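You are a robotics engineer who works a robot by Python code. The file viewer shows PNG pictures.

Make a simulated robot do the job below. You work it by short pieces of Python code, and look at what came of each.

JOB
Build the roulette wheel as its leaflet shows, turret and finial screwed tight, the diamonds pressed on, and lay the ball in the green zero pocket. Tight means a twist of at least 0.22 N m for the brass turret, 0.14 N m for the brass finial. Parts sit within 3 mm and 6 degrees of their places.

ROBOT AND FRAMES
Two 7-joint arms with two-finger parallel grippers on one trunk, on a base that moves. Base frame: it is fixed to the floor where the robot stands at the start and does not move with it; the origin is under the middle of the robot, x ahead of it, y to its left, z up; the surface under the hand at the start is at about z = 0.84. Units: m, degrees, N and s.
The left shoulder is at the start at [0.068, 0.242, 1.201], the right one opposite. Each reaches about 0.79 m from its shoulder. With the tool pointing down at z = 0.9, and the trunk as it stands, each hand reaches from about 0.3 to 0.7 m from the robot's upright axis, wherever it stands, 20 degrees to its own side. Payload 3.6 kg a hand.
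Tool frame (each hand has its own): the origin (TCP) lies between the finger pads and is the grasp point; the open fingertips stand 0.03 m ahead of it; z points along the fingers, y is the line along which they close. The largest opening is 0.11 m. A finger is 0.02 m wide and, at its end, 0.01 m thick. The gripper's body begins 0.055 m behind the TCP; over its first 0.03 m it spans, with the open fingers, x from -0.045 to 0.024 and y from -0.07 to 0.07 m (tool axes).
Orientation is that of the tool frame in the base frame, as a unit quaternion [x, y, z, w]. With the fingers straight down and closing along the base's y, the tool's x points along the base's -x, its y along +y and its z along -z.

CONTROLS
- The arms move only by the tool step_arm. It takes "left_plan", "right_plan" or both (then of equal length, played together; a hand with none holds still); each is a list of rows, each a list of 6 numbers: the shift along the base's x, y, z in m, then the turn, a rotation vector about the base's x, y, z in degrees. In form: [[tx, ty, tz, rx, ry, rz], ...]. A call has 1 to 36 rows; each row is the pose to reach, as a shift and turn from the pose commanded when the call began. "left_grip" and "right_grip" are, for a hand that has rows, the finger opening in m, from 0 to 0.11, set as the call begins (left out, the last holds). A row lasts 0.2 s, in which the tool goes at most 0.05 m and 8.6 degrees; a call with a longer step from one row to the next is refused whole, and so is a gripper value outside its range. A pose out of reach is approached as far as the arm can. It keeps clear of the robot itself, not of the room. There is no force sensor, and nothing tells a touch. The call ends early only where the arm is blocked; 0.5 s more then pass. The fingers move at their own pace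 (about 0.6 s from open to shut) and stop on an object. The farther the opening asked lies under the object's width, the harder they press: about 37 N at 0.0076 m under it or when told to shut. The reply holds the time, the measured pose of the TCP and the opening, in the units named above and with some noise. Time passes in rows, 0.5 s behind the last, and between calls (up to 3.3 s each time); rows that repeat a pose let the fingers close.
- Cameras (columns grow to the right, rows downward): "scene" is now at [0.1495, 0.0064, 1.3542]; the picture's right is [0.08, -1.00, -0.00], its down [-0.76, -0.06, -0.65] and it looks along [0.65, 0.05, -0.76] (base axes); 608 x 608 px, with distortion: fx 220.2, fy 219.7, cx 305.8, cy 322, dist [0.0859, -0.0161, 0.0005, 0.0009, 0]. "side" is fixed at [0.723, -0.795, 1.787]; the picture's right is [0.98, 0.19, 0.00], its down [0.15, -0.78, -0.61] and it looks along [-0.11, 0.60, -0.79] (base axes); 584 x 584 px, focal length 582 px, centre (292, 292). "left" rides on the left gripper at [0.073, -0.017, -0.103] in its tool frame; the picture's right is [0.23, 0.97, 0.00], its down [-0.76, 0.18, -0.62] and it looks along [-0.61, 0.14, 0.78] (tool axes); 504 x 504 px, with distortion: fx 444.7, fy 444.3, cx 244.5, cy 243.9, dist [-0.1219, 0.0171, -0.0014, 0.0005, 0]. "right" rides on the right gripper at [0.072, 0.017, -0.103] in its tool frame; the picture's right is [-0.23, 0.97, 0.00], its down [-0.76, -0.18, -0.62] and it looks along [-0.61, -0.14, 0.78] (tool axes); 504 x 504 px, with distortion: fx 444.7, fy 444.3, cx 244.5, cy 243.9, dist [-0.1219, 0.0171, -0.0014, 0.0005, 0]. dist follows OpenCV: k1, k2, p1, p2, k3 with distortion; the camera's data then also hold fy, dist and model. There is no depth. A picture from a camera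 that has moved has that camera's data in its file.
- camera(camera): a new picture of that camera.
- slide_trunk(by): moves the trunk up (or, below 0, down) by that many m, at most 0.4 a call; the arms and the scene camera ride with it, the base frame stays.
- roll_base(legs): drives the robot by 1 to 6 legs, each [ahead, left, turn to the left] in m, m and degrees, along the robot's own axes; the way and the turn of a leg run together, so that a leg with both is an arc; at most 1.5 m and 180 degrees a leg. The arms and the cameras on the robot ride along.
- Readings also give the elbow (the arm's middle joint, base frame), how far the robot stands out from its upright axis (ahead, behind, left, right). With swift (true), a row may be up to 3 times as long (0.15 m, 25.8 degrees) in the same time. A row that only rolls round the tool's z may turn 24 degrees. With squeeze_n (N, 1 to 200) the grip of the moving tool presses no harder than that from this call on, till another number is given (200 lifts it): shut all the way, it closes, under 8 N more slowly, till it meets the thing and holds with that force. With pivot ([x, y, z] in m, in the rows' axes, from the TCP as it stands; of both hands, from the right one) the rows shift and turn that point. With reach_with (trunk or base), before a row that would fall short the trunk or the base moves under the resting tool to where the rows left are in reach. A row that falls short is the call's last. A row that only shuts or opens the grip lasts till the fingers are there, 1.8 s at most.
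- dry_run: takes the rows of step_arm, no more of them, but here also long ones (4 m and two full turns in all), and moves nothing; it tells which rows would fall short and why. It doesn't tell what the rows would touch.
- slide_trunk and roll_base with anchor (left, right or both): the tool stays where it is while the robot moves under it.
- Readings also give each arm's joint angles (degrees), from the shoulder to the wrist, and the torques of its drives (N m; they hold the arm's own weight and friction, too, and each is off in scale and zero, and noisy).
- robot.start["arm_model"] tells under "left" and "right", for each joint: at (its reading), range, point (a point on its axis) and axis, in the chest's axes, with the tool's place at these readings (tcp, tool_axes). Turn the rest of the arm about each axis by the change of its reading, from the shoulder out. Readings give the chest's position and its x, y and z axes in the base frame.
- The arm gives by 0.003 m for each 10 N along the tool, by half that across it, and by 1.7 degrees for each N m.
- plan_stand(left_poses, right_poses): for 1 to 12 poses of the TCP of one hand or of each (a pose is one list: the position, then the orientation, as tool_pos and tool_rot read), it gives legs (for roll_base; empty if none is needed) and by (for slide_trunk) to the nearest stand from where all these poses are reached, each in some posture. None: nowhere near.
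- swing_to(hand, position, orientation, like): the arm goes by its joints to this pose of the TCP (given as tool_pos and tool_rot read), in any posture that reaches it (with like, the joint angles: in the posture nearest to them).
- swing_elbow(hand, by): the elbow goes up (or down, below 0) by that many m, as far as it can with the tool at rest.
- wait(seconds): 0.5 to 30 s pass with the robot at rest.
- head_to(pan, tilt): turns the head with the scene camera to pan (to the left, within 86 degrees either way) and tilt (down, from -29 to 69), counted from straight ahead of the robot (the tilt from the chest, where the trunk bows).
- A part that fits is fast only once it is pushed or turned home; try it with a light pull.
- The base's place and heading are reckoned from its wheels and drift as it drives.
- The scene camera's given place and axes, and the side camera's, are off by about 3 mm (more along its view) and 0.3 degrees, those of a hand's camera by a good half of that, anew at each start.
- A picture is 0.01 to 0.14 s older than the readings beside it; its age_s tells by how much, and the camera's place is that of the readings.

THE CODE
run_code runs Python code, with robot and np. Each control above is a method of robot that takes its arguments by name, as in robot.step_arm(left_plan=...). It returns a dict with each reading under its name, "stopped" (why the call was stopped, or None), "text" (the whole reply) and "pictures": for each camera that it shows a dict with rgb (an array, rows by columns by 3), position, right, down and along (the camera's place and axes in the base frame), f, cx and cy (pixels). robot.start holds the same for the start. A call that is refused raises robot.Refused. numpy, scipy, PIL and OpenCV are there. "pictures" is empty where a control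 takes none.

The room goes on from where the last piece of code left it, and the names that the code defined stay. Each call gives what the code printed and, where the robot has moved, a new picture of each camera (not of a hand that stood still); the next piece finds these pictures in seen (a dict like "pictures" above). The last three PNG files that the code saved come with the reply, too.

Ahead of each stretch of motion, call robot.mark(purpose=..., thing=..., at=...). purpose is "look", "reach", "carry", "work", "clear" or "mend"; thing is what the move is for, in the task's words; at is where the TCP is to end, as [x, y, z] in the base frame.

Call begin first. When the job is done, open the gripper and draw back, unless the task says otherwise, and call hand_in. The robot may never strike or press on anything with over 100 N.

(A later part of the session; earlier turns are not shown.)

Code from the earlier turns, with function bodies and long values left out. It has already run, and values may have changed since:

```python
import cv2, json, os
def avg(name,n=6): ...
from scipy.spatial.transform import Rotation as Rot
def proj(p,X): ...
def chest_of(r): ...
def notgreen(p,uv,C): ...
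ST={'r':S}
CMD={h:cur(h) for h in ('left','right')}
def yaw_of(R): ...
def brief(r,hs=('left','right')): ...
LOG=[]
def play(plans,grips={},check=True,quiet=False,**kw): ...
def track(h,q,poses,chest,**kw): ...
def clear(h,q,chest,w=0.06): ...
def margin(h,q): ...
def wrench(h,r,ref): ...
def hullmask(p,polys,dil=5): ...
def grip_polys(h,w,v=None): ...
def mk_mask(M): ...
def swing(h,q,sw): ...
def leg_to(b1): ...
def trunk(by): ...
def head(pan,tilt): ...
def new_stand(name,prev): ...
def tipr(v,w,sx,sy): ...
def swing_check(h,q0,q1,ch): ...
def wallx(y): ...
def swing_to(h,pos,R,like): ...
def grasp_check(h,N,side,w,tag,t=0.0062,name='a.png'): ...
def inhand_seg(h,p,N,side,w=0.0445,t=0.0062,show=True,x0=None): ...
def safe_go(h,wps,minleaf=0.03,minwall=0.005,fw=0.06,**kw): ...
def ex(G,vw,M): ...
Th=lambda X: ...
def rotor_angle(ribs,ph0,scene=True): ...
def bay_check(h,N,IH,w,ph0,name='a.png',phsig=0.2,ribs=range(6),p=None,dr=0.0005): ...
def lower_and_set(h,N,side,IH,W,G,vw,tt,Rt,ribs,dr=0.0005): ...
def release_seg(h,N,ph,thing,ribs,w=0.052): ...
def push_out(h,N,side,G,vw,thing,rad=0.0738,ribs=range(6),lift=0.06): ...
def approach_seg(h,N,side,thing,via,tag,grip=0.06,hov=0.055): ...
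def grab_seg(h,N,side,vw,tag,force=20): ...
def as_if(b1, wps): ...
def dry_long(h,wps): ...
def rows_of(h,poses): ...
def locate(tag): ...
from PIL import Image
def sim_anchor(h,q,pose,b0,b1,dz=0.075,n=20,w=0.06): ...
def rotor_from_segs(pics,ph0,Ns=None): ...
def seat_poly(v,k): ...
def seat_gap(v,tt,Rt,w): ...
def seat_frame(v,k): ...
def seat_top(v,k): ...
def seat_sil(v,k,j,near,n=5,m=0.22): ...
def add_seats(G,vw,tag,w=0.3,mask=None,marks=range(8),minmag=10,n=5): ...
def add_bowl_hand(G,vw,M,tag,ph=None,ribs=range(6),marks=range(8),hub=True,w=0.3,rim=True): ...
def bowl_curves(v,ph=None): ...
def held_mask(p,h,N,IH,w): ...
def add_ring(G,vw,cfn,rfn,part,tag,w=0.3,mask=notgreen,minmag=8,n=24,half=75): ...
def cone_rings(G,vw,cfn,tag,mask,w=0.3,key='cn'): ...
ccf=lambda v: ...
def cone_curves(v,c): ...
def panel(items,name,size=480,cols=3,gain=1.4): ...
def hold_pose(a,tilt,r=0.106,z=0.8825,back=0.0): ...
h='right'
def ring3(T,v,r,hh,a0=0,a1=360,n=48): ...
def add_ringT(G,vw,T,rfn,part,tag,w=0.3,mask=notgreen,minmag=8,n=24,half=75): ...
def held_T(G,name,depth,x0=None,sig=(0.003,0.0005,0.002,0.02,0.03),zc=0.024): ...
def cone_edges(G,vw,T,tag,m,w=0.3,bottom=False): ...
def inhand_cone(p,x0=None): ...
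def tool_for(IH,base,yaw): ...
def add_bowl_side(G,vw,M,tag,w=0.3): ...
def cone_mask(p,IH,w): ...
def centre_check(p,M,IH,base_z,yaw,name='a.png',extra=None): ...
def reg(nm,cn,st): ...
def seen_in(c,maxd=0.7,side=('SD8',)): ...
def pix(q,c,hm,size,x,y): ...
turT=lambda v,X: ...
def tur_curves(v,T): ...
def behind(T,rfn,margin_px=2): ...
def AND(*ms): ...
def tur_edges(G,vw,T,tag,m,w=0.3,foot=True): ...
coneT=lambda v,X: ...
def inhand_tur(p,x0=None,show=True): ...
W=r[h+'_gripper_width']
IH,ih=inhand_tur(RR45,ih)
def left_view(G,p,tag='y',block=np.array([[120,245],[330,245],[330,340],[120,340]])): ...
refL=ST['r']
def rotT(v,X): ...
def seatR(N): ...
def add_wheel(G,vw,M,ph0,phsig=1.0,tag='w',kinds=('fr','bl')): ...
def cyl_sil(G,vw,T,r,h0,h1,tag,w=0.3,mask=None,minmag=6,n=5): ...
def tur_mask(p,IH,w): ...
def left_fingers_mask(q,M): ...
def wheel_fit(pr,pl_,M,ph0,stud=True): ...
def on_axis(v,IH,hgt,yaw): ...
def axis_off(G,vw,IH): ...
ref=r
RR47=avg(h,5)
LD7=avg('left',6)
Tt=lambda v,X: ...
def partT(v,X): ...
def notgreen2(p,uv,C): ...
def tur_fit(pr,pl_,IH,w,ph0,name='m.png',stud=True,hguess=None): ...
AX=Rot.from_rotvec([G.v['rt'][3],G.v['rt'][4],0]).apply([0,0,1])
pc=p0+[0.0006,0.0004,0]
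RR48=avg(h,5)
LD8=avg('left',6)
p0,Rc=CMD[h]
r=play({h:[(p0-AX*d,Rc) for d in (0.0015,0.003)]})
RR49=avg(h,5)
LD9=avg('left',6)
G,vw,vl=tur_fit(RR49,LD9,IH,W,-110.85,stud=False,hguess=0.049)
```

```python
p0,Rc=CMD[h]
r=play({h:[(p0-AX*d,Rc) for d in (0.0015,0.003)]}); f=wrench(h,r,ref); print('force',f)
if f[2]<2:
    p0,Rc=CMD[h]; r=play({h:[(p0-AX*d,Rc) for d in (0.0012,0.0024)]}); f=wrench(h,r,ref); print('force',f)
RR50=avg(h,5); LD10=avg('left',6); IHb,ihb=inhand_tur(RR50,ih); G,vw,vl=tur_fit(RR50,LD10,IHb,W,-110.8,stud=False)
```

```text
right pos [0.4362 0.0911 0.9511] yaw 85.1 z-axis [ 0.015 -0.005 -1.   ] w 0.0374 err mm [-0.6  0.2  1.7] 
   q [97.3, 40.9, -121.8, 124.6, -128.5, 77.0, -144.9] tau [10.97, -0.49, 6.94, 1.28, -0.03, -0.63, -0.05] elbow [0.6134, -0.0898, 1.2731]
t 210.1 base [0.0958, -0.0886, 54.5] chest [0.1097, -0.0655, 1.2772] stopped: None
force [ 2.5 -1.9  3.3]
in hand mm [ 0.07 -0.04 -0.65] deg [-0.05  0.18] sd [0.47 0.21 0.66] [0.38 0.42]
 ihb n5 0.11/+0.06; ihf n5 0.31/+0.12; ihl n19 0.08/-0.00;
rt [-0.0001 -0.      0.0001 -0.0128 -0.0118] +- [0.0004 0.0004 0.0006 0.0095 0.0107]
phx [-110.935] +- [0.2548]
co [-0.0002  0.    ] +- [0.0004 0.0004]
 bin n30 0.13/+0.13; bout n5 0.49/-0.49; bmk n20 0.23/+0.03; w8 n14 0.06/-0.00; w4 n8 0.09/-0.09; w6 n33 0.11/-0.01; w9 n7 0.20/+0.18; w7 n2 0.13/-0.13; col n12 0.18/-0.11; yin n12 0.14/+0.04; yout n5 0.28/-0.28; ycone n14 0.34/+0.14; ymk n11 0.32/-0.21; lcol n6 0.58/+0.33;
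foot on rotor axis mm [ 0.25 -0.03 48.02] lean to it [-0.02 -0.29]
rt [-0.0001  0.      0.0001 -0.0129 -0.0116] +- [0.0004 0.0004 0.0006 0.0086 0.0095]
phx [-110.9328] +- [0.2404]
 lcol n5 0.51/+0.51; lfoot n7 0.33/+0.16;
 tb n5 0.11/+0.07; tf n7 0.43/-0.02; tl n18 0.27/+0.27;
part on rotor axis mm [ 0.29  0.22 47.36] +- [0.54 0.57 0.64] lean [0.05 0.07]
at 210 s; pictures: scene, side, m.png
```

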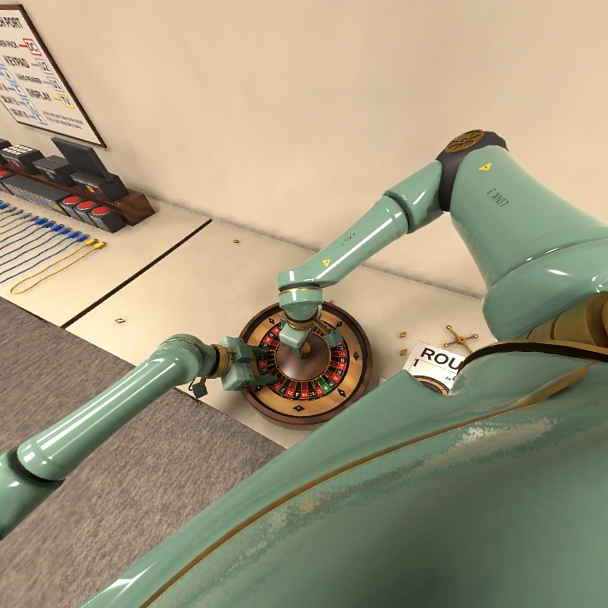

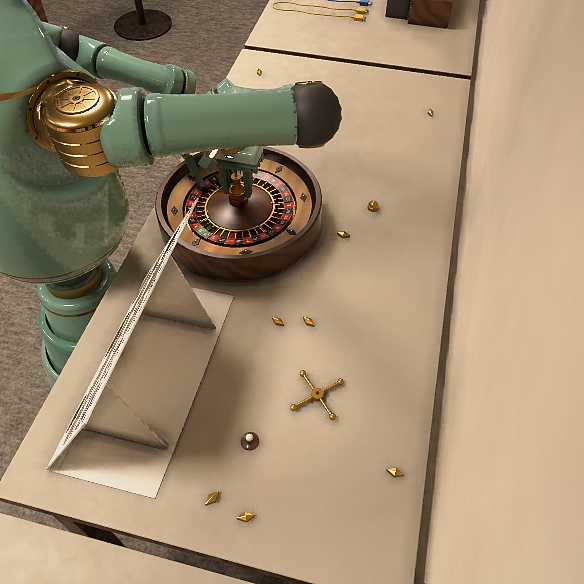

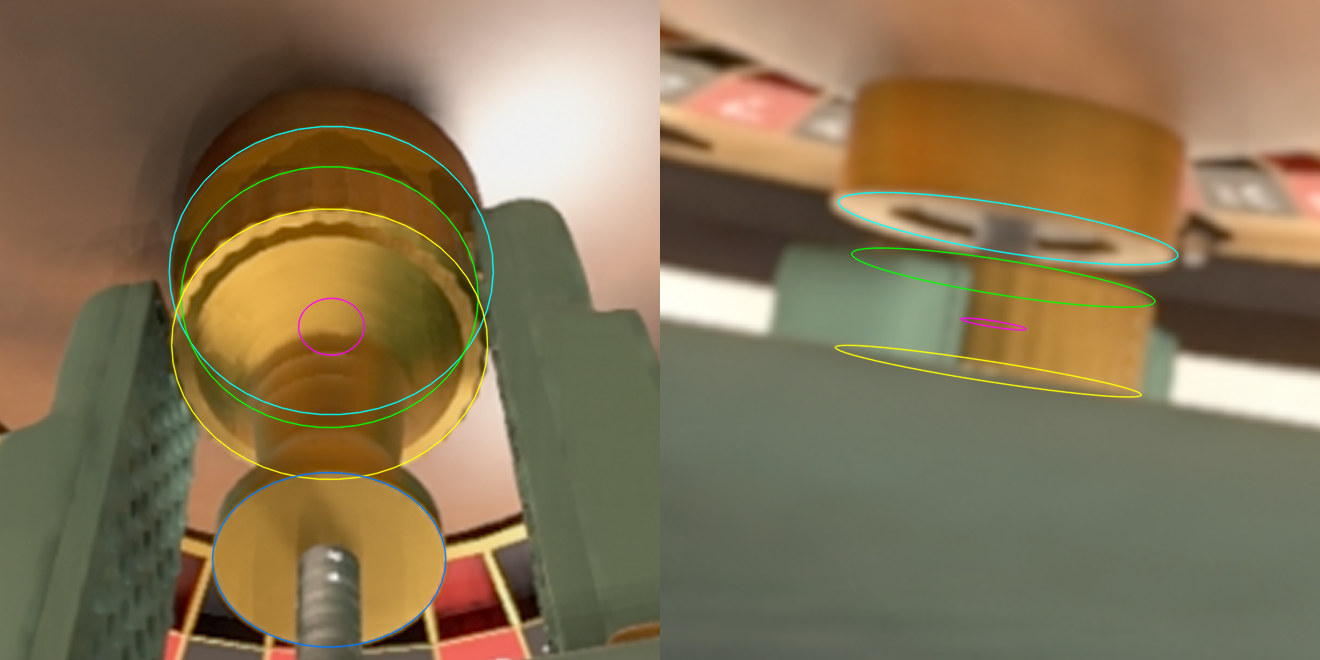

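```python
def roll(h,deg,down,step=20,shift=(0,0,0),ease=True):
    """clockwise (seen from above) roll about the tool's z"""
    p0,R0=CMD[h]; z=R0.apply([0,0,1]); n=int(np.ceil(abs(deg)/step)); fs=np.arange(1,n+1)/n
    if ease and n>2: n+=1; wts=np.r_[0.5,np.ones(n-2),0.5]; fs=np.cumsum(wts)/wts.sum()
    return [(p0+z*down*f+np.array(shift)*min(1,2*f),R0*Rot.from_euler('z',deg*f,degrees=True)) for f in fs]
def status(r,ref): print('F',wrench('right',r,ref),'j7 tau %.2f'%r['right_joint torques'][6],'left F',wrench('left',r,refL),'elbow',r['right_elbow'],'leaf %.3f'%clear('right',np.array(r['right_joint angles']),chest_of(r),0.04)[0])
robot.mark(purpose="work", thing="turret", at=list(CMD[h][0]-AX*0.006))
try:
    r=play({h:roll(h,120,0.0007,shift=(0.0004,-0.0003,0))})
except robot.Refused as e:
    print('refused',e)
status(r,ref)
RR51=avg(h,5); LD11=avg('left',6); IHb,ihb=inhand_tur(RR51,ihb); G,vw,vl=tur_fit(RR51,LD11,IHb,W,-110.9,stud=False)
```

```text
right pos [0.4364 0.091  0.9507] yaw -35.0 z-axis [ 0.017 -0.012 -1.   ] w 0.0374 err mm [-0.9  0.4  2. ] 
   q [79.1, 45.7, -100.5, 124.1, -140.5, 95.7, -37.7] tau [10.12, 1.2, 6.24, 1.7, -0.43, -0.51, -0.02] elbow [0.6183, -0.1193, 1.2059]
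t 211.9 base [0.0958, -0.0886, 54.5] chest [0.1102, -0.0653, 1.2773] stopped: None
F [ 0.4 -1.7  4.9] j7 tau -0.02 left F [-0.1  0.   4. ] elbow [0.6183, -0.1193, 1.2059] leaf 0.084
in hand mm [-0.02  0.04 -0.64] deg [-0.15  0.13] sd [0.58 0.32 0.74] [0.48 0.54]
 ihb n2 0.51/+0.51; ihf n6 0.26/+0.24; ihl n15 0.12/-0.09;
rt [-0.0004 -0.0001 -0.0001 -0.0025 -0.0094] +- [0.0004 0.0004 0.0006 0.0119 0.0121]
phx [-111.5874] +- [0.2778]
co [-0. -0.] +- [0.0005 0.0005]
 bin n30 0.10/+0.05; bout n9 0.53/-0.53; bmk n5 0.49/+0.49; w3 n14 0.14/+0.13; w8 n14 0.06/+0.01; w6 n5 0.24/+0.24; w9 n36 0.07/-0.03; w7 n12 0.22/-0.04; yin n12 0.12/+0.03; yout n5 0.31/-0.31; ycone n14 0.33/+0.33; ymk n13 0.34/-0.34; lcol n8 0.59/+0.07;
foot on rotor axis mm [ 0.24  0.3  47.78] lean to it [-0.42  0.29]
rt [-0.0004 -0.0002 -0.0001 -0.0016 -0.0111] +- [0.0004 0.0004 0.0006 0.0104 0.0104]
phx [-111.5487] +- [0.2516]
 lcol n8 0.64/+0.03; lfoot n11 0.28/+0.20;
 tb n1 0.69/+0.69; tf n4 0.12/+0.01; tl n14 0.35/+0.35;
part on rotor axis mm [ 0.63  0.18 46.82] +- [0.73 0.84 0.71] lean [ 0.01 -0.13]
at 212 s; pictures: scene, right, side, m.png
```

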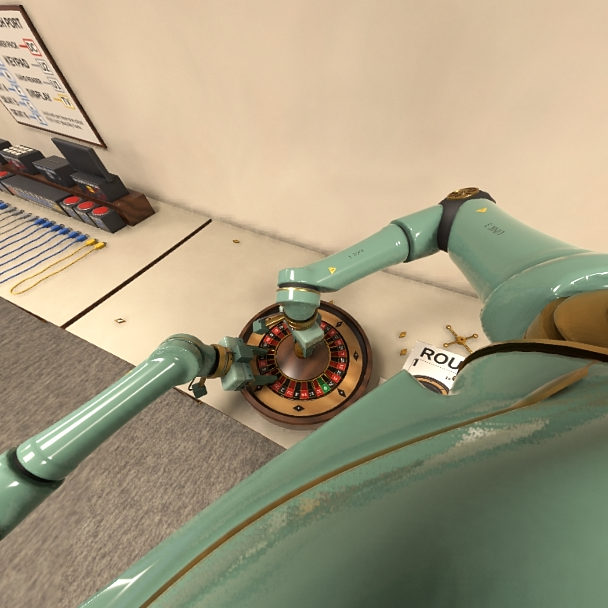

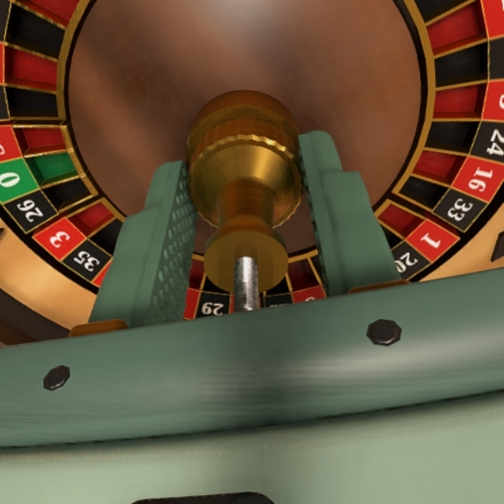

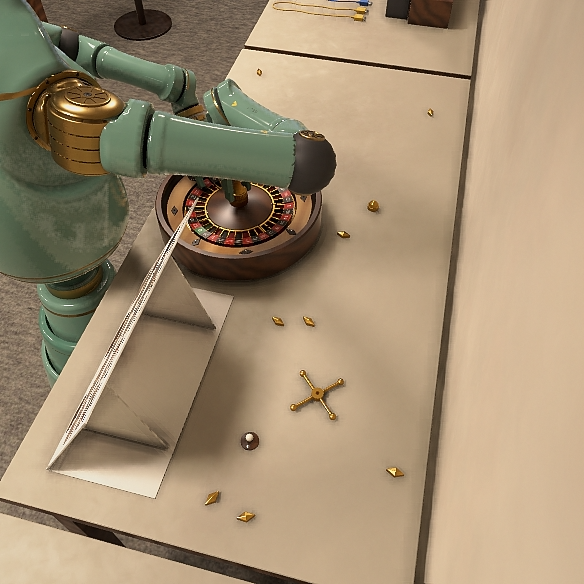

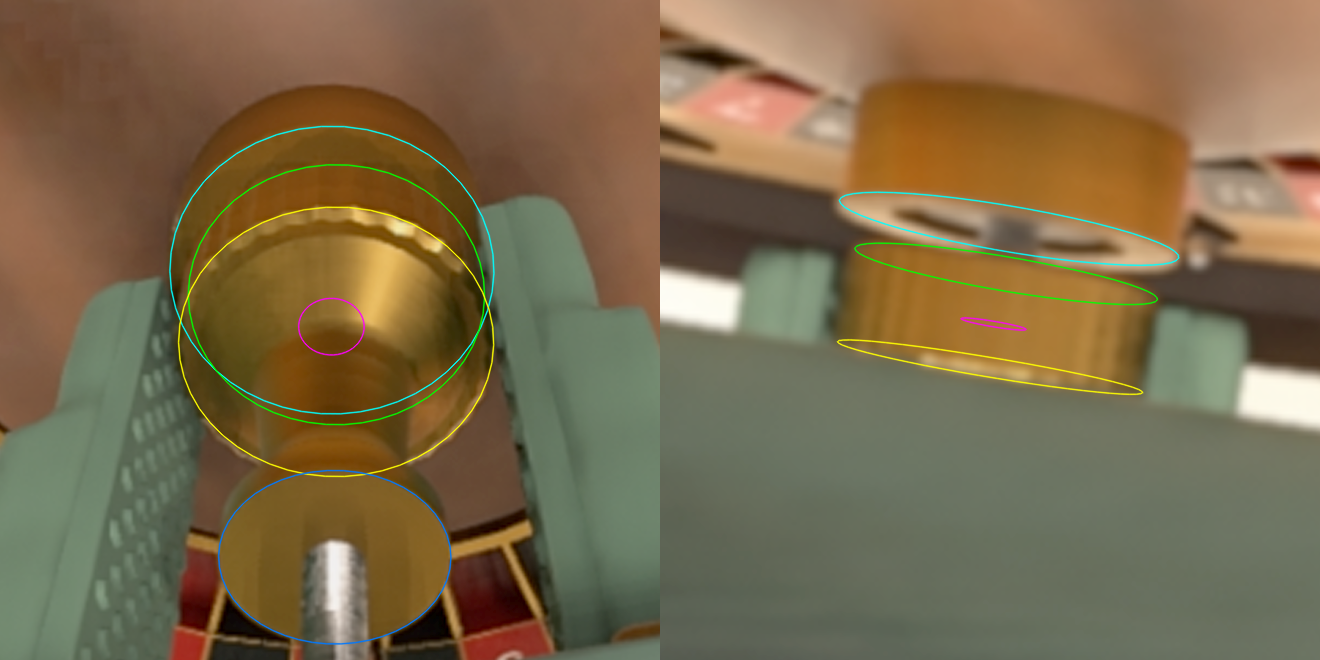

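```python
q=np.array(ST['r']['right_joint angles']); ch=chest_of(ST['r']); ps=roll(h,190,0.0006,step=10,ease=False); o=track(h,q,ps,ch)
for k in range(2,len(ps),3): print(round(yaw_of(ps[k][1])),o[k][0].round(0),'leaf %.3f %s'%clear(h,o[k][0],ch,0.04)[:2],'marg %.0f j%d'%margin(h,o[k][0]))
print([l for l in ST['r']['text'].split('\n') if 'allow' in l])
GL=G; vlq=vl(G.v); vL={k:x.copy() for k,x in G.v.items()}
def strip(p,r,h0,h1,half=35,name=None):
    """unrolled near side of a cylinder on the rotor's axis, as the left camera sees it"""
    d=np.degrees(np.arctan2(*(vlq['position'][:2]-vL['B'])[::-1])); hs=np.arange(h1,h0,-0.00005); an=np.radians(d+np.linspace(-half,half,200))
    X=np.stack([r*np.cos(an)[None]+0*hs[:,None],r*np.sin(an)[None]+0*hs[:,None],hs[:,None]+0*an[None]],-1)
    uv=proj(vlq,rotT(vL,X.reshape(-1,3))).reshape(len(hs),len(an),2).astype(np.float32)
    return cv2.remap(p['rgb'],uv[...,0],uv[...,1],cv2.INTER_CUBIC),hs
ims=[strip(p,0.0187,0.036,0.058,half=80)[0] for p in (LD7,LD8,LD9,LD10,LD11)]
Image.fromarray(np.hstack(ims)).resize((1400,616)).save('m.png')
```

```text
-65 [  74.   47.  -95.  124. -144.  100.  -11.] leaf 0.076 upper marg 20 j5
-95 [  69.   47.  -89.  124. -148.  104.   15.] leaf 0.067 upper marg 16 j5
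-125 [  63.   46.  -83.  124. -152.  109.   41.] leaf 0.059 upper marg 12 j5
-155 [  58.   46.  -77.  124. -156.  114.   67.] leaf 0.049 upper marg 8 j5
175 [  53.   45.  -70.  124. -162.  120.   92.] leaf 0.040 upper marg 2 j5
145 [  50.   44.  -68.  124. -164.  122.  119.] leaf 0.035 upper marg 0 j5
["right joints allow a turn about the tool's z of: [230.0, -160.0]"]
at 212 s; pictures: m.png
```

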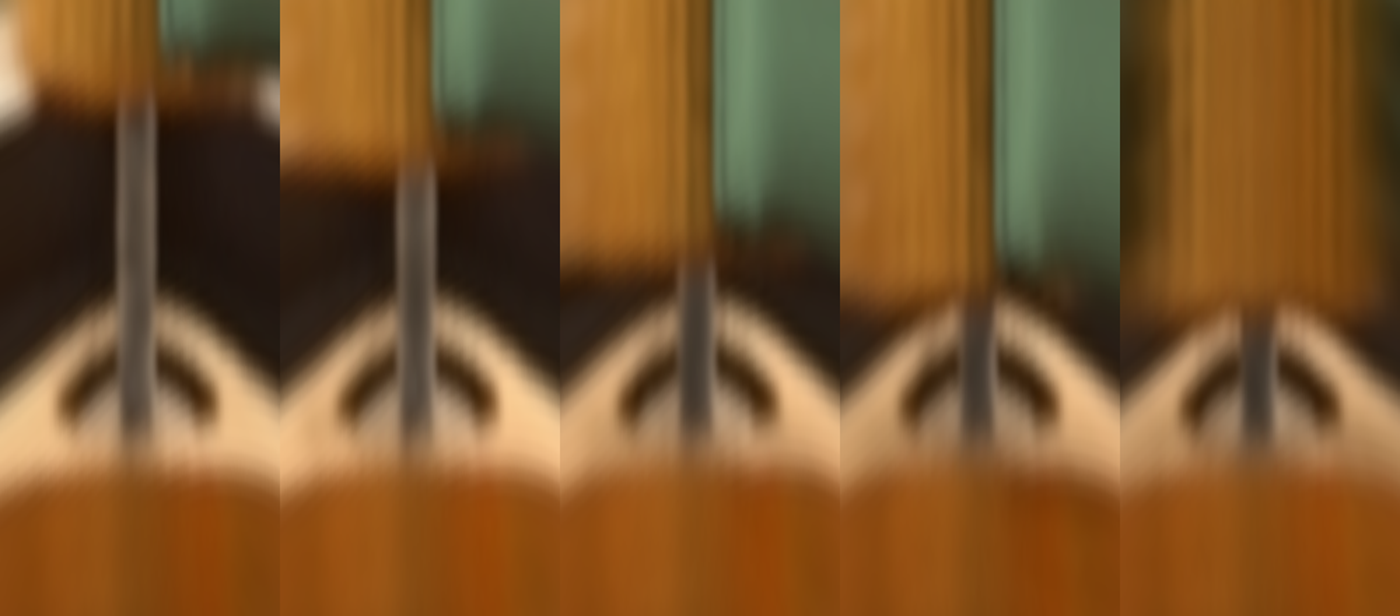

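```python
def foot_h(p,r=0.0187,h0=0.038,h1=0.050,show=False,cols=slice(0,200)):
    im,hs=strip(p,r,h0,h1,half=80); return im,hs
r=play({h:roll(h,160,0.0007,step=23,shift=(0.0,-0.0002,0))}); status(r,ref)
RR52=avg(h,5); LD12=avg('left',6)
ims=[strip(p,0.0187,0.036,0.058,half=80)[0] for p in (LD10,LD11,LD12)]
Image.fromarray(np.hstack(ims)).resize((1200,880)).save('m.png')
```

```text
right pos [0.4365 0.0903 0.9504] yaw 164.9 z-axis [ 0.013 -0.008 -1.   ] w 0.0374 err mm [-0.8 -0.1  2.4] 
   q [60.7, 46.0, -79.7, 124.2, -154.0, 111.9, 109.3] tau [9.04, 2.52, 5.66, 2.19, -0.19, -0.22, 0.05] elbow [0.6022, -0.1422, 1.15]
t 213.8 base [0.0958, -0.0886, 54.6] chest [0.1101, -0.0658, 1.2785] stopped: None
F [-0.2  0.7  4.9] j7 tau 0.05 left F [ 0.3 -0.5  3.5] elbow [0.6022, -0.1422, 1.15] leaf 0.055
at 214 s; pictures: scene, right, side, m.png
```

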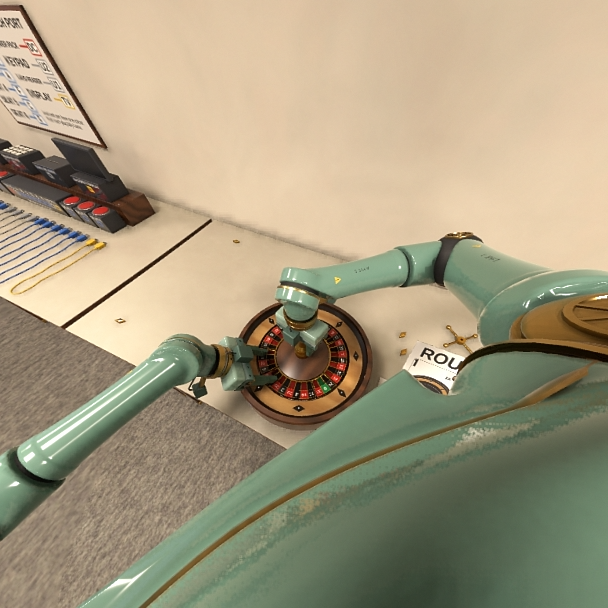

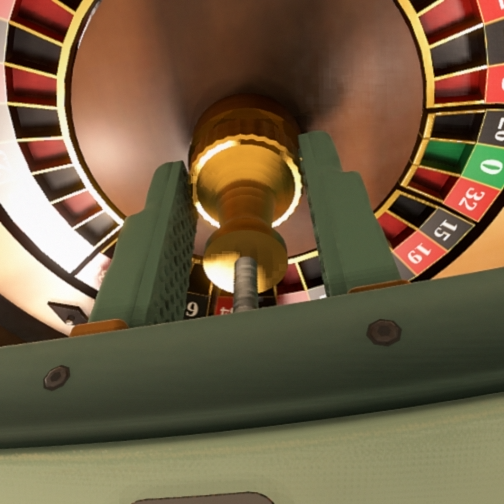

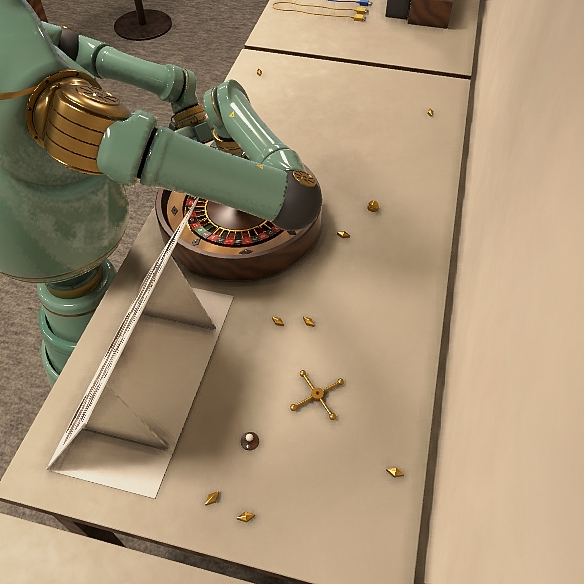

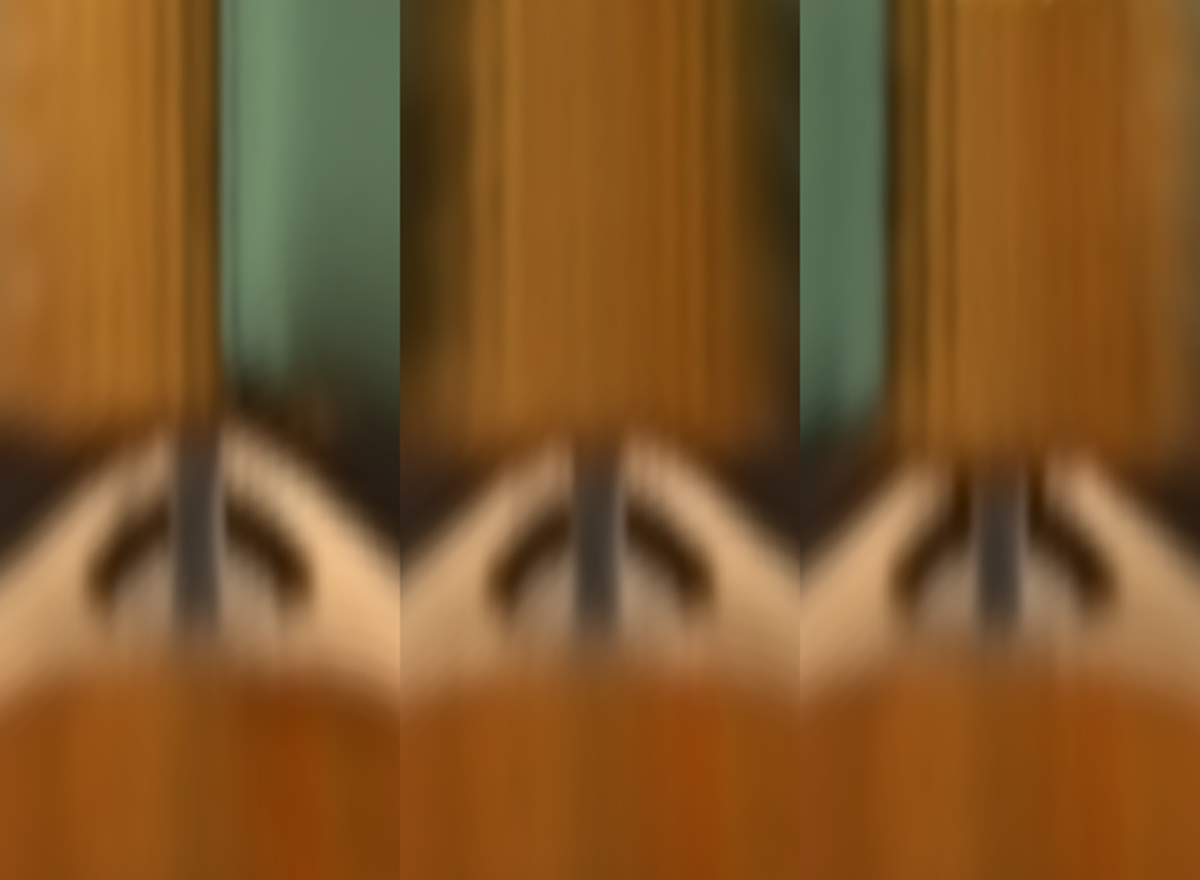

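```python
TURN={'turret':280.}
def wind_back(h,deg,wopen,rise=0.0,shift=(0,0,0)):
    p0,R0=CMD[h]; z=R0.apply([0,0,1]); p1=p0-z*rise+np.array(shift); n=int(np.ceil(deg/23.5)); ps=[(p1,R0)]+[(p1,R0*Rot.from_euler('z',-deg*k/n,degrees=True)) for k in range(1,n+1)]
    return play({h:ps},{h:wopen},quiet=True)
r=wind_back(h,285,0.046,rise=0.0018); brief(r,[h]); status(r,ref)
RR53=avg(h,4); W0=W; W=0.046; IHb,ihb=inhand_tur(RR53,ihb); W=W0
print([l for l in r['text'].split('\n') if 'allow' in l])
```

```text
right pos [0.4369 0.0906 0.9484] yaw 90.3 z-axis [ 0.014  0.    -1.   ] w 0.0465 err mm [-0.3  0.2 -1.4] 
   q [104.9, 36.8, -131.0, 124.8, -123.1, 67.7, -144.8] tau [11.53, -0.04, 5.89, 0.54, -0.15, 0.0, 0.02] elbow [0.6097, -0.0708, 1.3034]
t 217.2 base [0.0958, -0.0886, 54.6] chest [0.1108, -0.0656, 1.2761] stopped: None
F [-1.3  0.   3. ] j7 tau 0.02 left F [-0.1 -0.1  4.3] elbow [0.6097, -0.0708, 1.3034] leaf 0.077
in hand mm [-0.5   0.06 -1.23] deg [-0.32  0.41] sd [0.66 0.2  0.72] [0.33 0.48]
 ihb n4 0.39/+0.25; ihf n11 0.43/-0.27; ihl n19 0.15/+0.11;
["right joints allow a turn about the tool's z of: [350.0, -30.0]"]
at 217 s; pictures: scene, right, side
```

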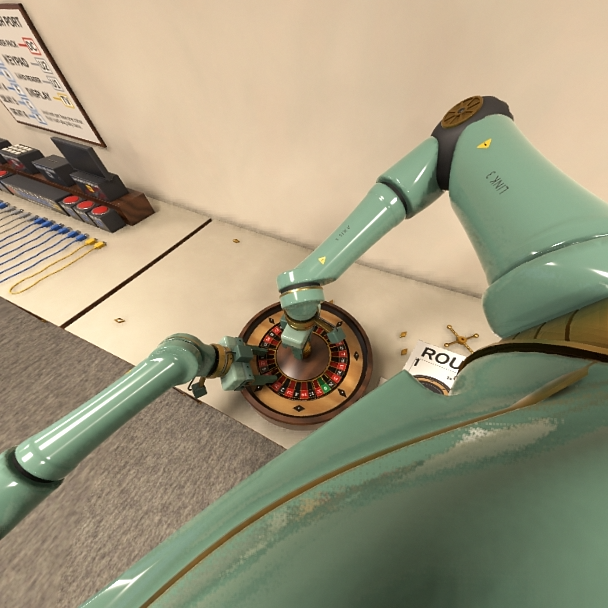

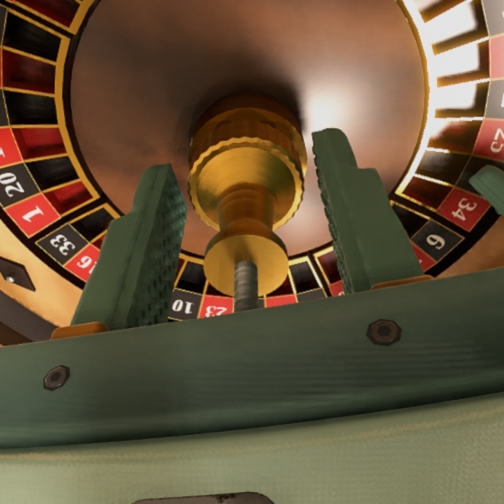

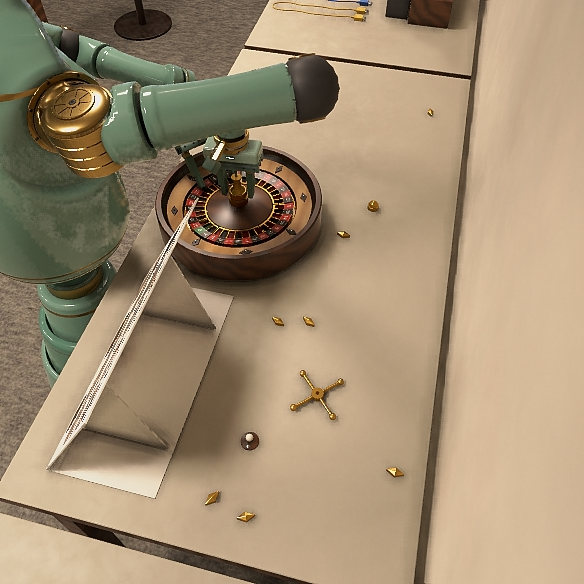

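```python
def stroke(h,deg,down,pre=(0,0,0),step=23.5,sq=200):
    p0,R0=CMD[h]; p1=p0+np.array(pre); CMD0=CMD[h]; CMD[h]=(p1,R0); ps=[(p1,R0)]*2+roll(h,deg,down,step=step); CMD[h]=CMD0
    return play({h:ps},{h:0.0},squeeze_n=sq,quiet=True)
def gap_meas(p,r=0.0187,h0=0.036,h1=0.052):
    im,hs=strip(p,r,h0,h1,half=80); return im
ref=ST['r']
r=stroke(h,315,0.0012,pre=(0,0,0.0012)); TURN['turret']+=315; brief(r,[h]); status(r,ref)
LD13=avg('left',6); RR54=avg(h,4); IHb,ihb=inhand_tur(RR54,ihb)
Image.fromarray(np.hstack([strip(p,0.0187,0.036,0.058,half=80)[0] for p in (LD10,LD12,LD13)])).resize((1200,880)).save('m.png')
```

```text
right pos [0.4376 0.0906 0.9492] yaw 135.0 z-axis [ 0.017 -0.007 -1.   ] w 0.0365 err mm [ 0.3  0.2 -0.6] 
   q [60.6, 46.0, -79.6, 124.3, -154.4, 112.1, 139.1] tau [10.68, 2.66, 7.08, 3.2, 0.12, -0.19, 0.05] elbow [0.6019, -0.1431, 1.1486]
t 221.0 base [0.0959, -0.0886, 54.5] chest [0.1102, -0.0648, 1.2778] stopped: None
F [ 0.9  1.3 -4.5] j7 tau 0.05 left F [ 0.3 -0.5  4.5] elbow [0.6019, -0.1431, 1.1486] leaf 0.054
in hand mm [ 0.15 -0.07 -1.11] deg [-0.07  0.35] sd [0.56 0.24 0.71] [0.4 0.5]
 ihb n6 0.40/+0.27; ihf n6 0.70/-0.36; ihl n17 0.18/+0.17;
at 221 s; pictures: scene, right, side, m.png
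```

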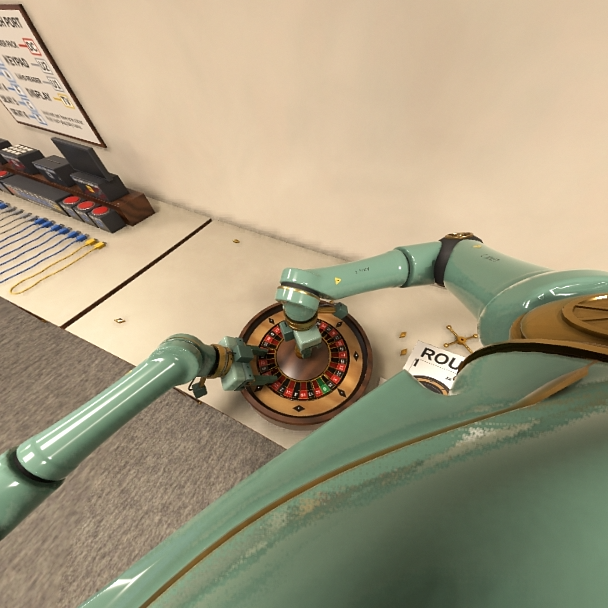

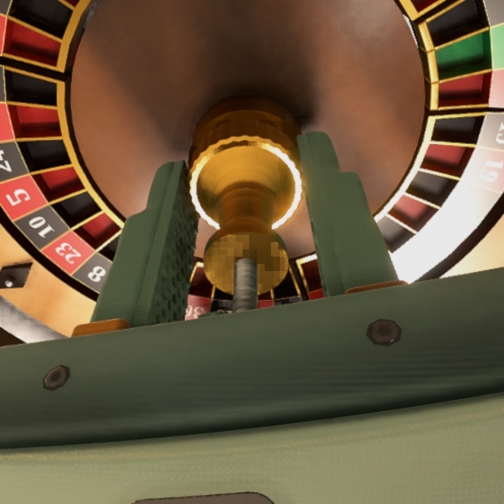

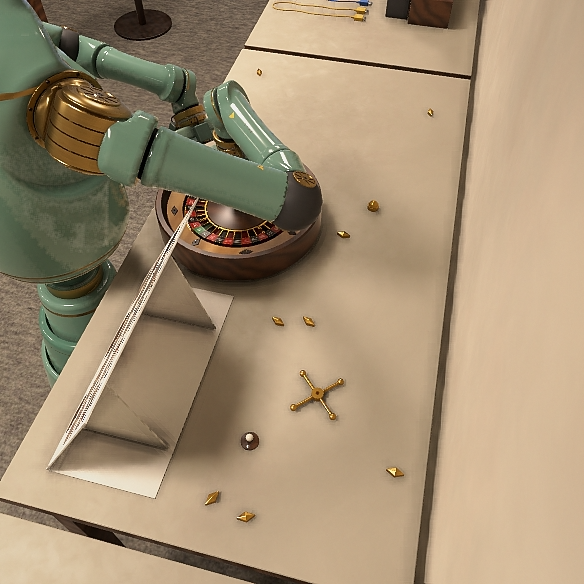

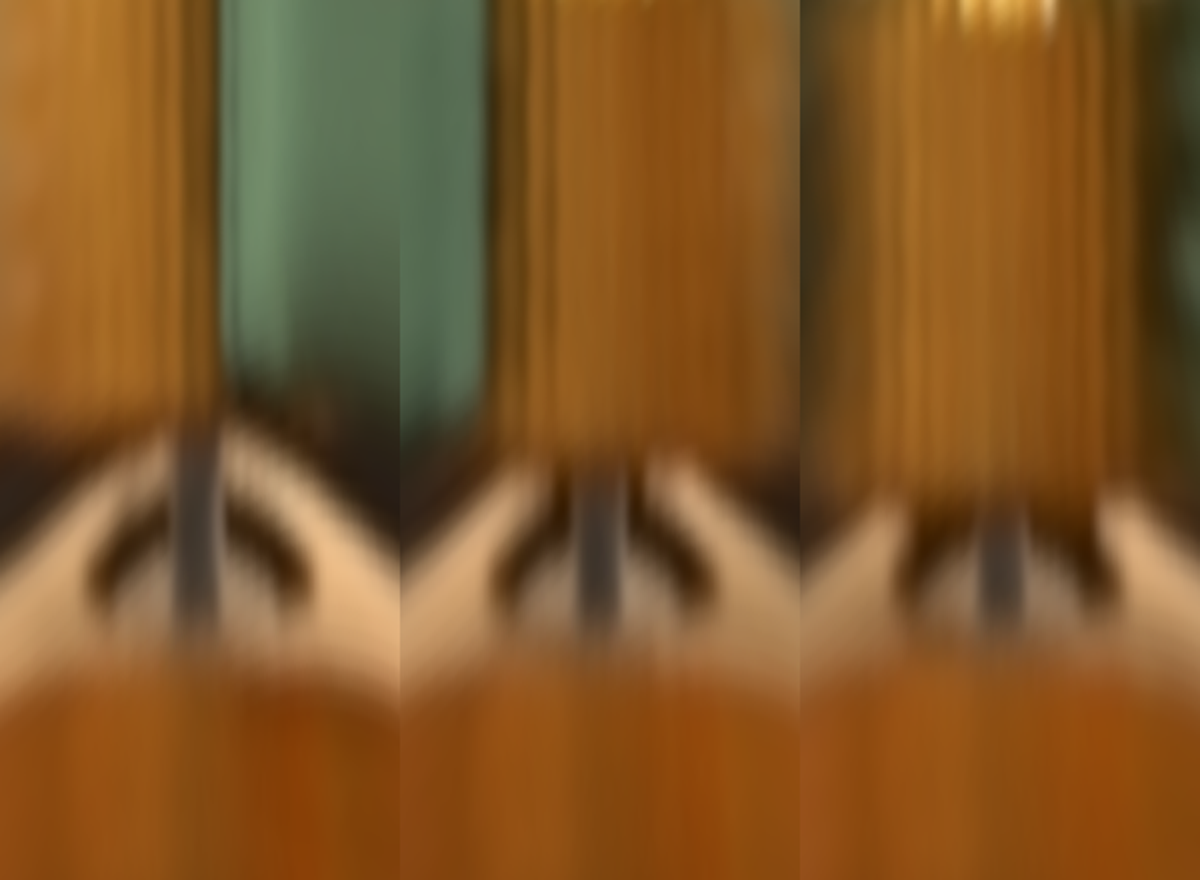

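```python
LDs=[LD13]
for k,(back,rise) in enumerate([(322,0.0008),(329,0.0003)]):
    r=wind_back(h,back,0.046,rise=rise); ref0=r
    W0=W; W=0.046; IHb,ihb=inhand_tur(avg(h,4),ihb); W=W0
    assert np.abs(ihb[:2]).max()<0.0018
    pre=CMD[h][1].apply([ihb[0]*0.6,ihb[1]*0.6,0])
    r=stroke(h,329,0.00114,pre=pre); TURN['turret']+=329; brief(r,[h]); status(r,ref0)
    LDs.append(avg('left',6)); IHb,ihb=inhand_tur(avg(h,4),ihb)
    if abs(r['right_joint torques'][6])>0.16 or r['stopped']: break
Image.fromarray(np.hstack([strip(p,0.0187,0.036,0.058,half=80)[0] for p in LDs])).resize((400*len(LDs),880)).save('m.png'); print(TURN)
```

```text
in hand mm [-0.64 -0.27  0.58] deg [-0.    0.23] sd [0.44 0.19 0.65] [0.35 0.41]
 ihb n9 0.18/-0.07; ihf n6 0.30/-0.10; ihl n18 0.09/-0.09;
right pos [0.4361 0.0909 0.9509] yaw 127.9 z-axis [ 0.013 -0.004 -1.   ] w 0.0369 err mm [-1.3  0.1  1.5] 
   q [58.6, 45.9, -77.1, 124.3, -155.7, 113.8, 144.3] tau [10.56, 2.8, 5.94, 2.43, -0.2, -0.22, -0.06] elbow [0.5994, -0.147, 1.1412]
t 228.9 base [0.0958, -0.0886, 54.6] chest [0.1118, -0.065, 1.2774] stopped: None
F [-0.9  0.8 -0.5] j7 tau -0.06 left F [-0.2 -0.4  4.7] elbow [0.5994, -0.147, 1.1412] leaf 0.051
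in hand mm [ 0.3  -0.04  0.67] deg [-0.06  0.5 ] sd [0.46 0.21 0.67] [0.36 0.43]
 ihb n7 0.43/-0.31; ihf n5 0.33/-0.33; ihl n16 0.10/+0.04;
in hand mm [0.97 0.33 1.27] deg [0.45 0.96] sd [0.43 0.18 0.64] [0.33 0.41]
 ihb n8 0.17/+0.14; ihf n9 0.21/-0.20; ihl n18 0.20/-0.08;
right pos [0.437  0.0919 0.9488] yaw 128.0 z-axis [ 0.012 -0.003 -1.   ] w 0.0372 err mm [-0.3  1.7  0.2] 
   q [57.2, 45.6, -75.9, 124.2, -156.8, 114.6, 143.4] tau [9.59, 2.14, 5.36, 3.08, 0.34, 0.06, 0.01] elbow [0.596, -0.1461, 1.1432]
t 236.7 base [0.0958, -0.0886, 54.6] chest [0.1107, -0.0654, 1.2781] stopped: None
F [ 1.   2.5 -1.7] j7 tau 0.01 left F [-1.4 -0.2  5.3] elbow [0.596, -0.1461, 1.1432] leaf 0.049
in hand mm [ 0.46 -0.06  1.13] deg [0.07 0.29] sd [0.41 0.2  0.66] [0.35 0.46]
 ihb n10 0.22/-0.17; ihf n6 0.49/-0.49; ihl n16 0.14/-0.02;
{'turret': 1253.0}
at 237 s; pictures: scene, right, side, m.png
```

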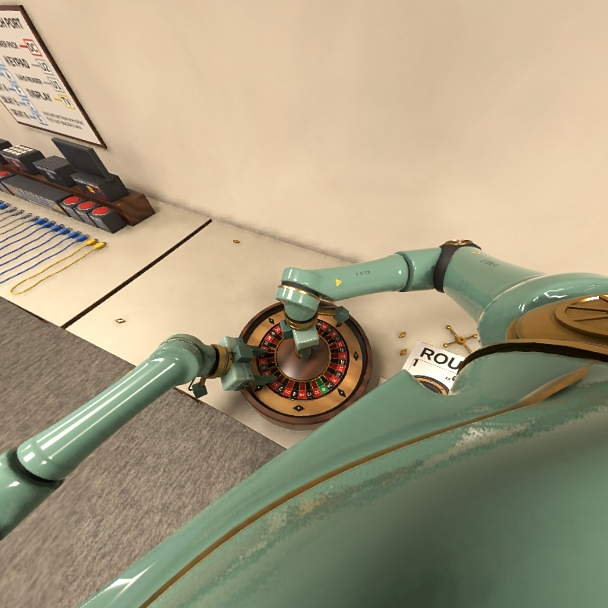

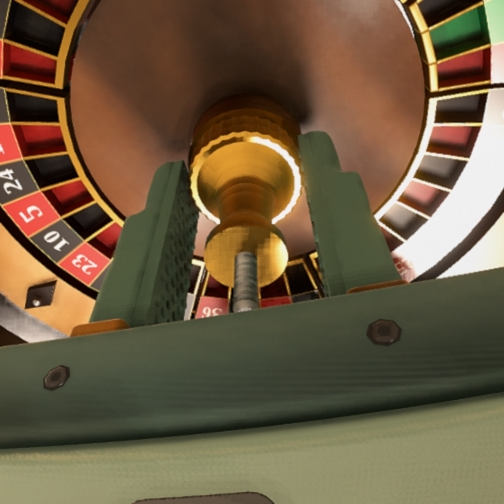

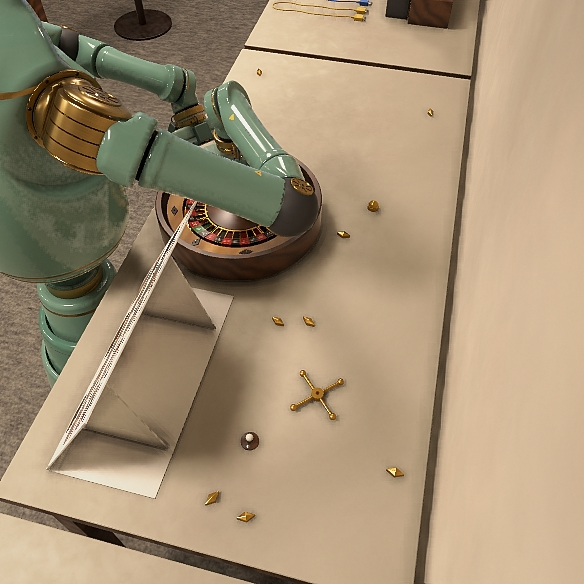

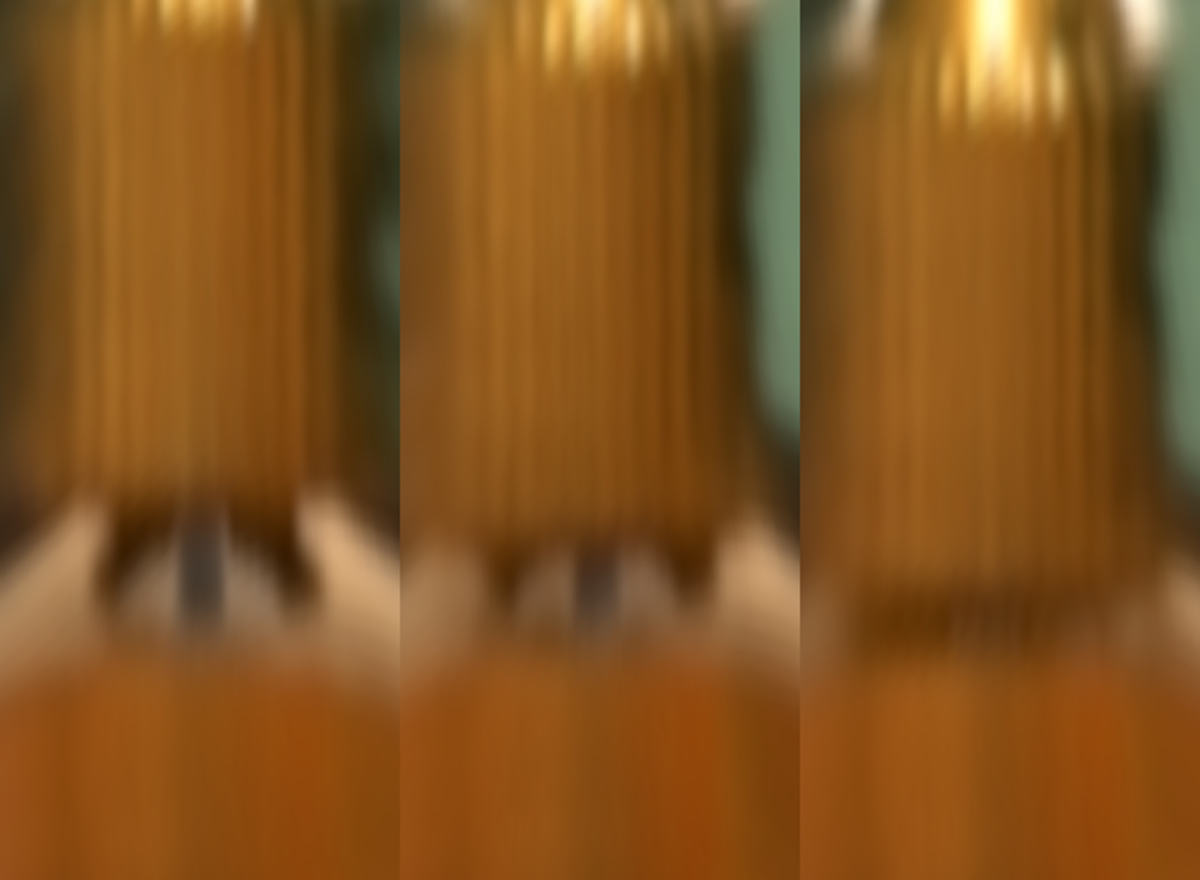

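```python
r=wind_back(h,329,0.046,rise=-0.0003); ref0=r
W0=W; W=0.046; IHb,ihb=inhand_tur(avg(h,4),ihb); W=W0
assert np.abs(ihb[:2]).max()<0.0018
pre=CMD[h][1].apply([ihb[0]*0.6,ihb[1]*0.6,0])
r=stroke(h,211,0.00073,pre=pre); TURN['turret']+=211; status(r,ref0); LDs=[LDs[-1],avg('left',6)]
for k in range(3):
    if abs(r['right_joint torques'][6])>0.13 or r['stopped']: break
    r=play({h:roll(h,39,0.00013,step=20)},quiet=True); TURN['turret']+=39; status(r,ref0)
LDs.append(avg('left',6)); brief(r)
Image.fromarray(np.hstack([strip(p,0.0187,0.036,0.058,half=80)[0] for p in LDs])).resize((400*len(LDs),880)).save('m.png'); print(TURN)
```

```text
in hand mm [1.11 0.01 0.07] deg [0.71 2.1 ] sd [0.77 0.26 0.88] [0.42 0.73]
 ihb n6 1.03/+1.03; ihf n4 1.10/-1.10; ihl n15 0.20/-0.10;
F [-0.8  4.2 -1.2] j7 tau 0.30 left F [0.4 1.2 6.7] elbow [0.6151, -0.1291, 1.1845] leaf 0.073
left pos [0.3572 0.1704 0.9129] yaw -44.8 z-axis [ 0.479 -0.465 -0.744] w 0.0697 err mm [0.5 0.8 0.3] 
   q [51.6, 21.0, -77.7, 97.7, 89.1, -62.6, -17.8] tau [8.67, -1.14, 3.73, 2.27, 0.05, -0.3, -0.1] elbow [-0.014, 0.3226, 1.0736]
right pos [0.4378 0.0908 0.9475] yaw -113.7 z-axis [ 0.016 -0.006 -1.   ] w 0.037 err mm [ 0.4  1.3 -0.1] 
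   q [73.0, 46.7, -93.7, 124.6, -145.0, 100.7, 37.2] tau [9.72, 3.28, 5.53, 2.08, 0.25, 0.54, 0.3] elbow [0.6151, -0.1291, 1.1845]
t 243.7 base [0.0959, -0.0885, 54.6] chest [0.1099, -0.063, 1.2753] stopped: None
{'turret': 1464.0}
at 244 s; pictures: scene, right, side, m.png
```

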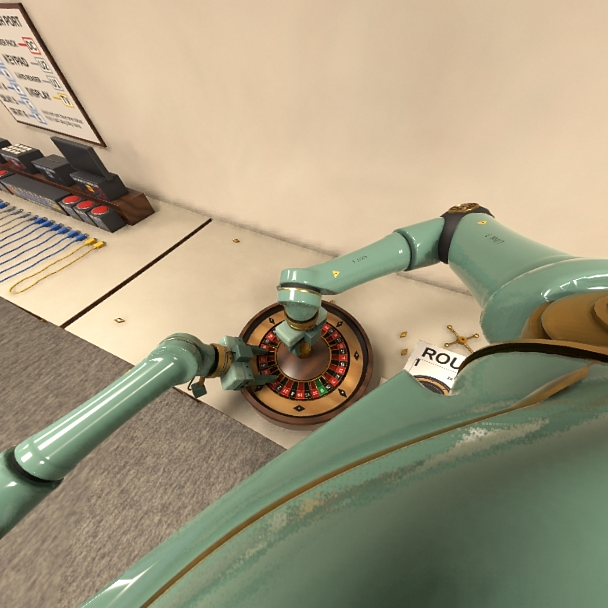

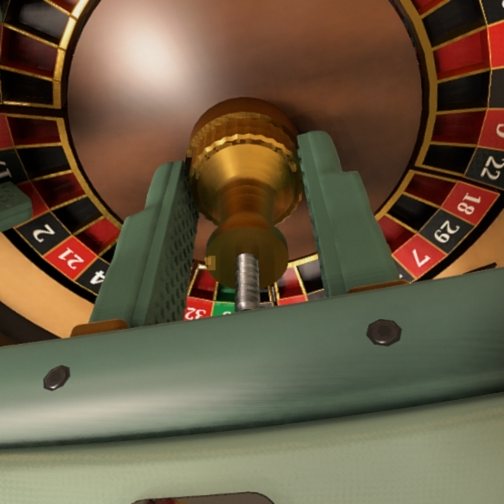

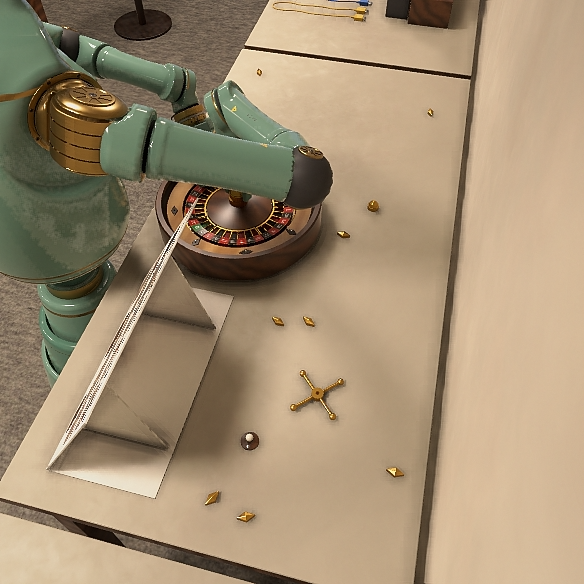

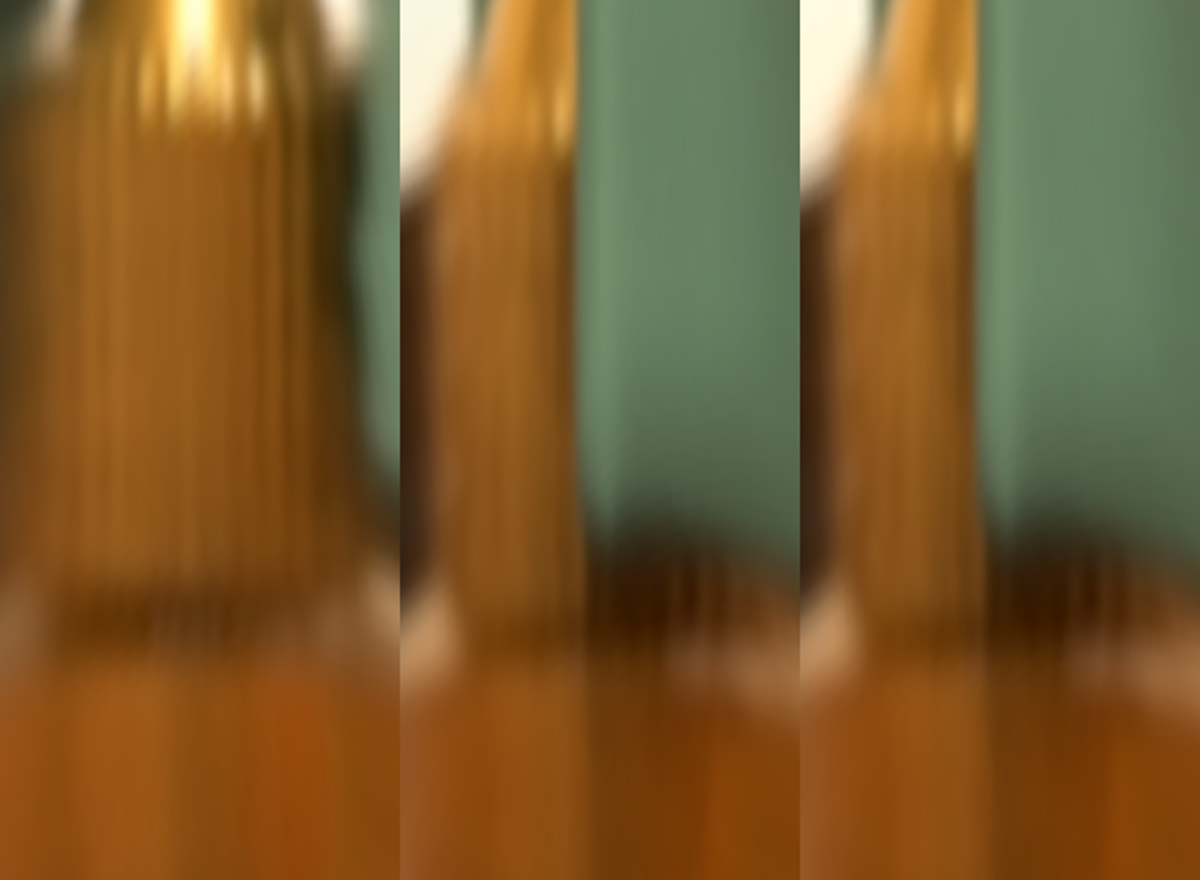

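```python
rr=robot.camera(camera='right'); print([k for k in rr]); print(rr['text'][:300])
t7=[(L_['t'],L_['right_joint torques'][6]) for L_ in LOG if 170<L_['t']<243]; x=np.array([t[1] for t in t7]); print(x.mean(),x.std(),len(x))
RR55=avg(h,5); LD16=avg('left',6); SCR6=avg('scene',8)
for ph0 in (-116,-119,-122,-125):
    Gs=rotor_from_segs([(SCR6,'scene',None)],ph0,Ns=[3,7,9])
```

```text
['stopped', 'text', 'taken', 'pictures']
taken
-0.019090909090909096 0.039263186270898226 33
phx [-117.2643] +- [0.7654]
 s7_0 n28 0.20/+0.04; s9_0 n3 0.13/+0.13;
phx [-117.4829] +- [0.7788]
 s7_0 n28 0.16/-0.04; s9_0 n2 0.16/+0.03;
phx [-117.89] +- [0.8499]
 s7_0 n26 0.19/-0.19; s9_0 n2 0.19/-0.19;
phx [-127.2381] +- [0.7341]
 s3_0 n5 0.05/-0.02; s7_0 n28 0.21/+0.04;
at 244 s; pictures: none, as the robot has not moved
```

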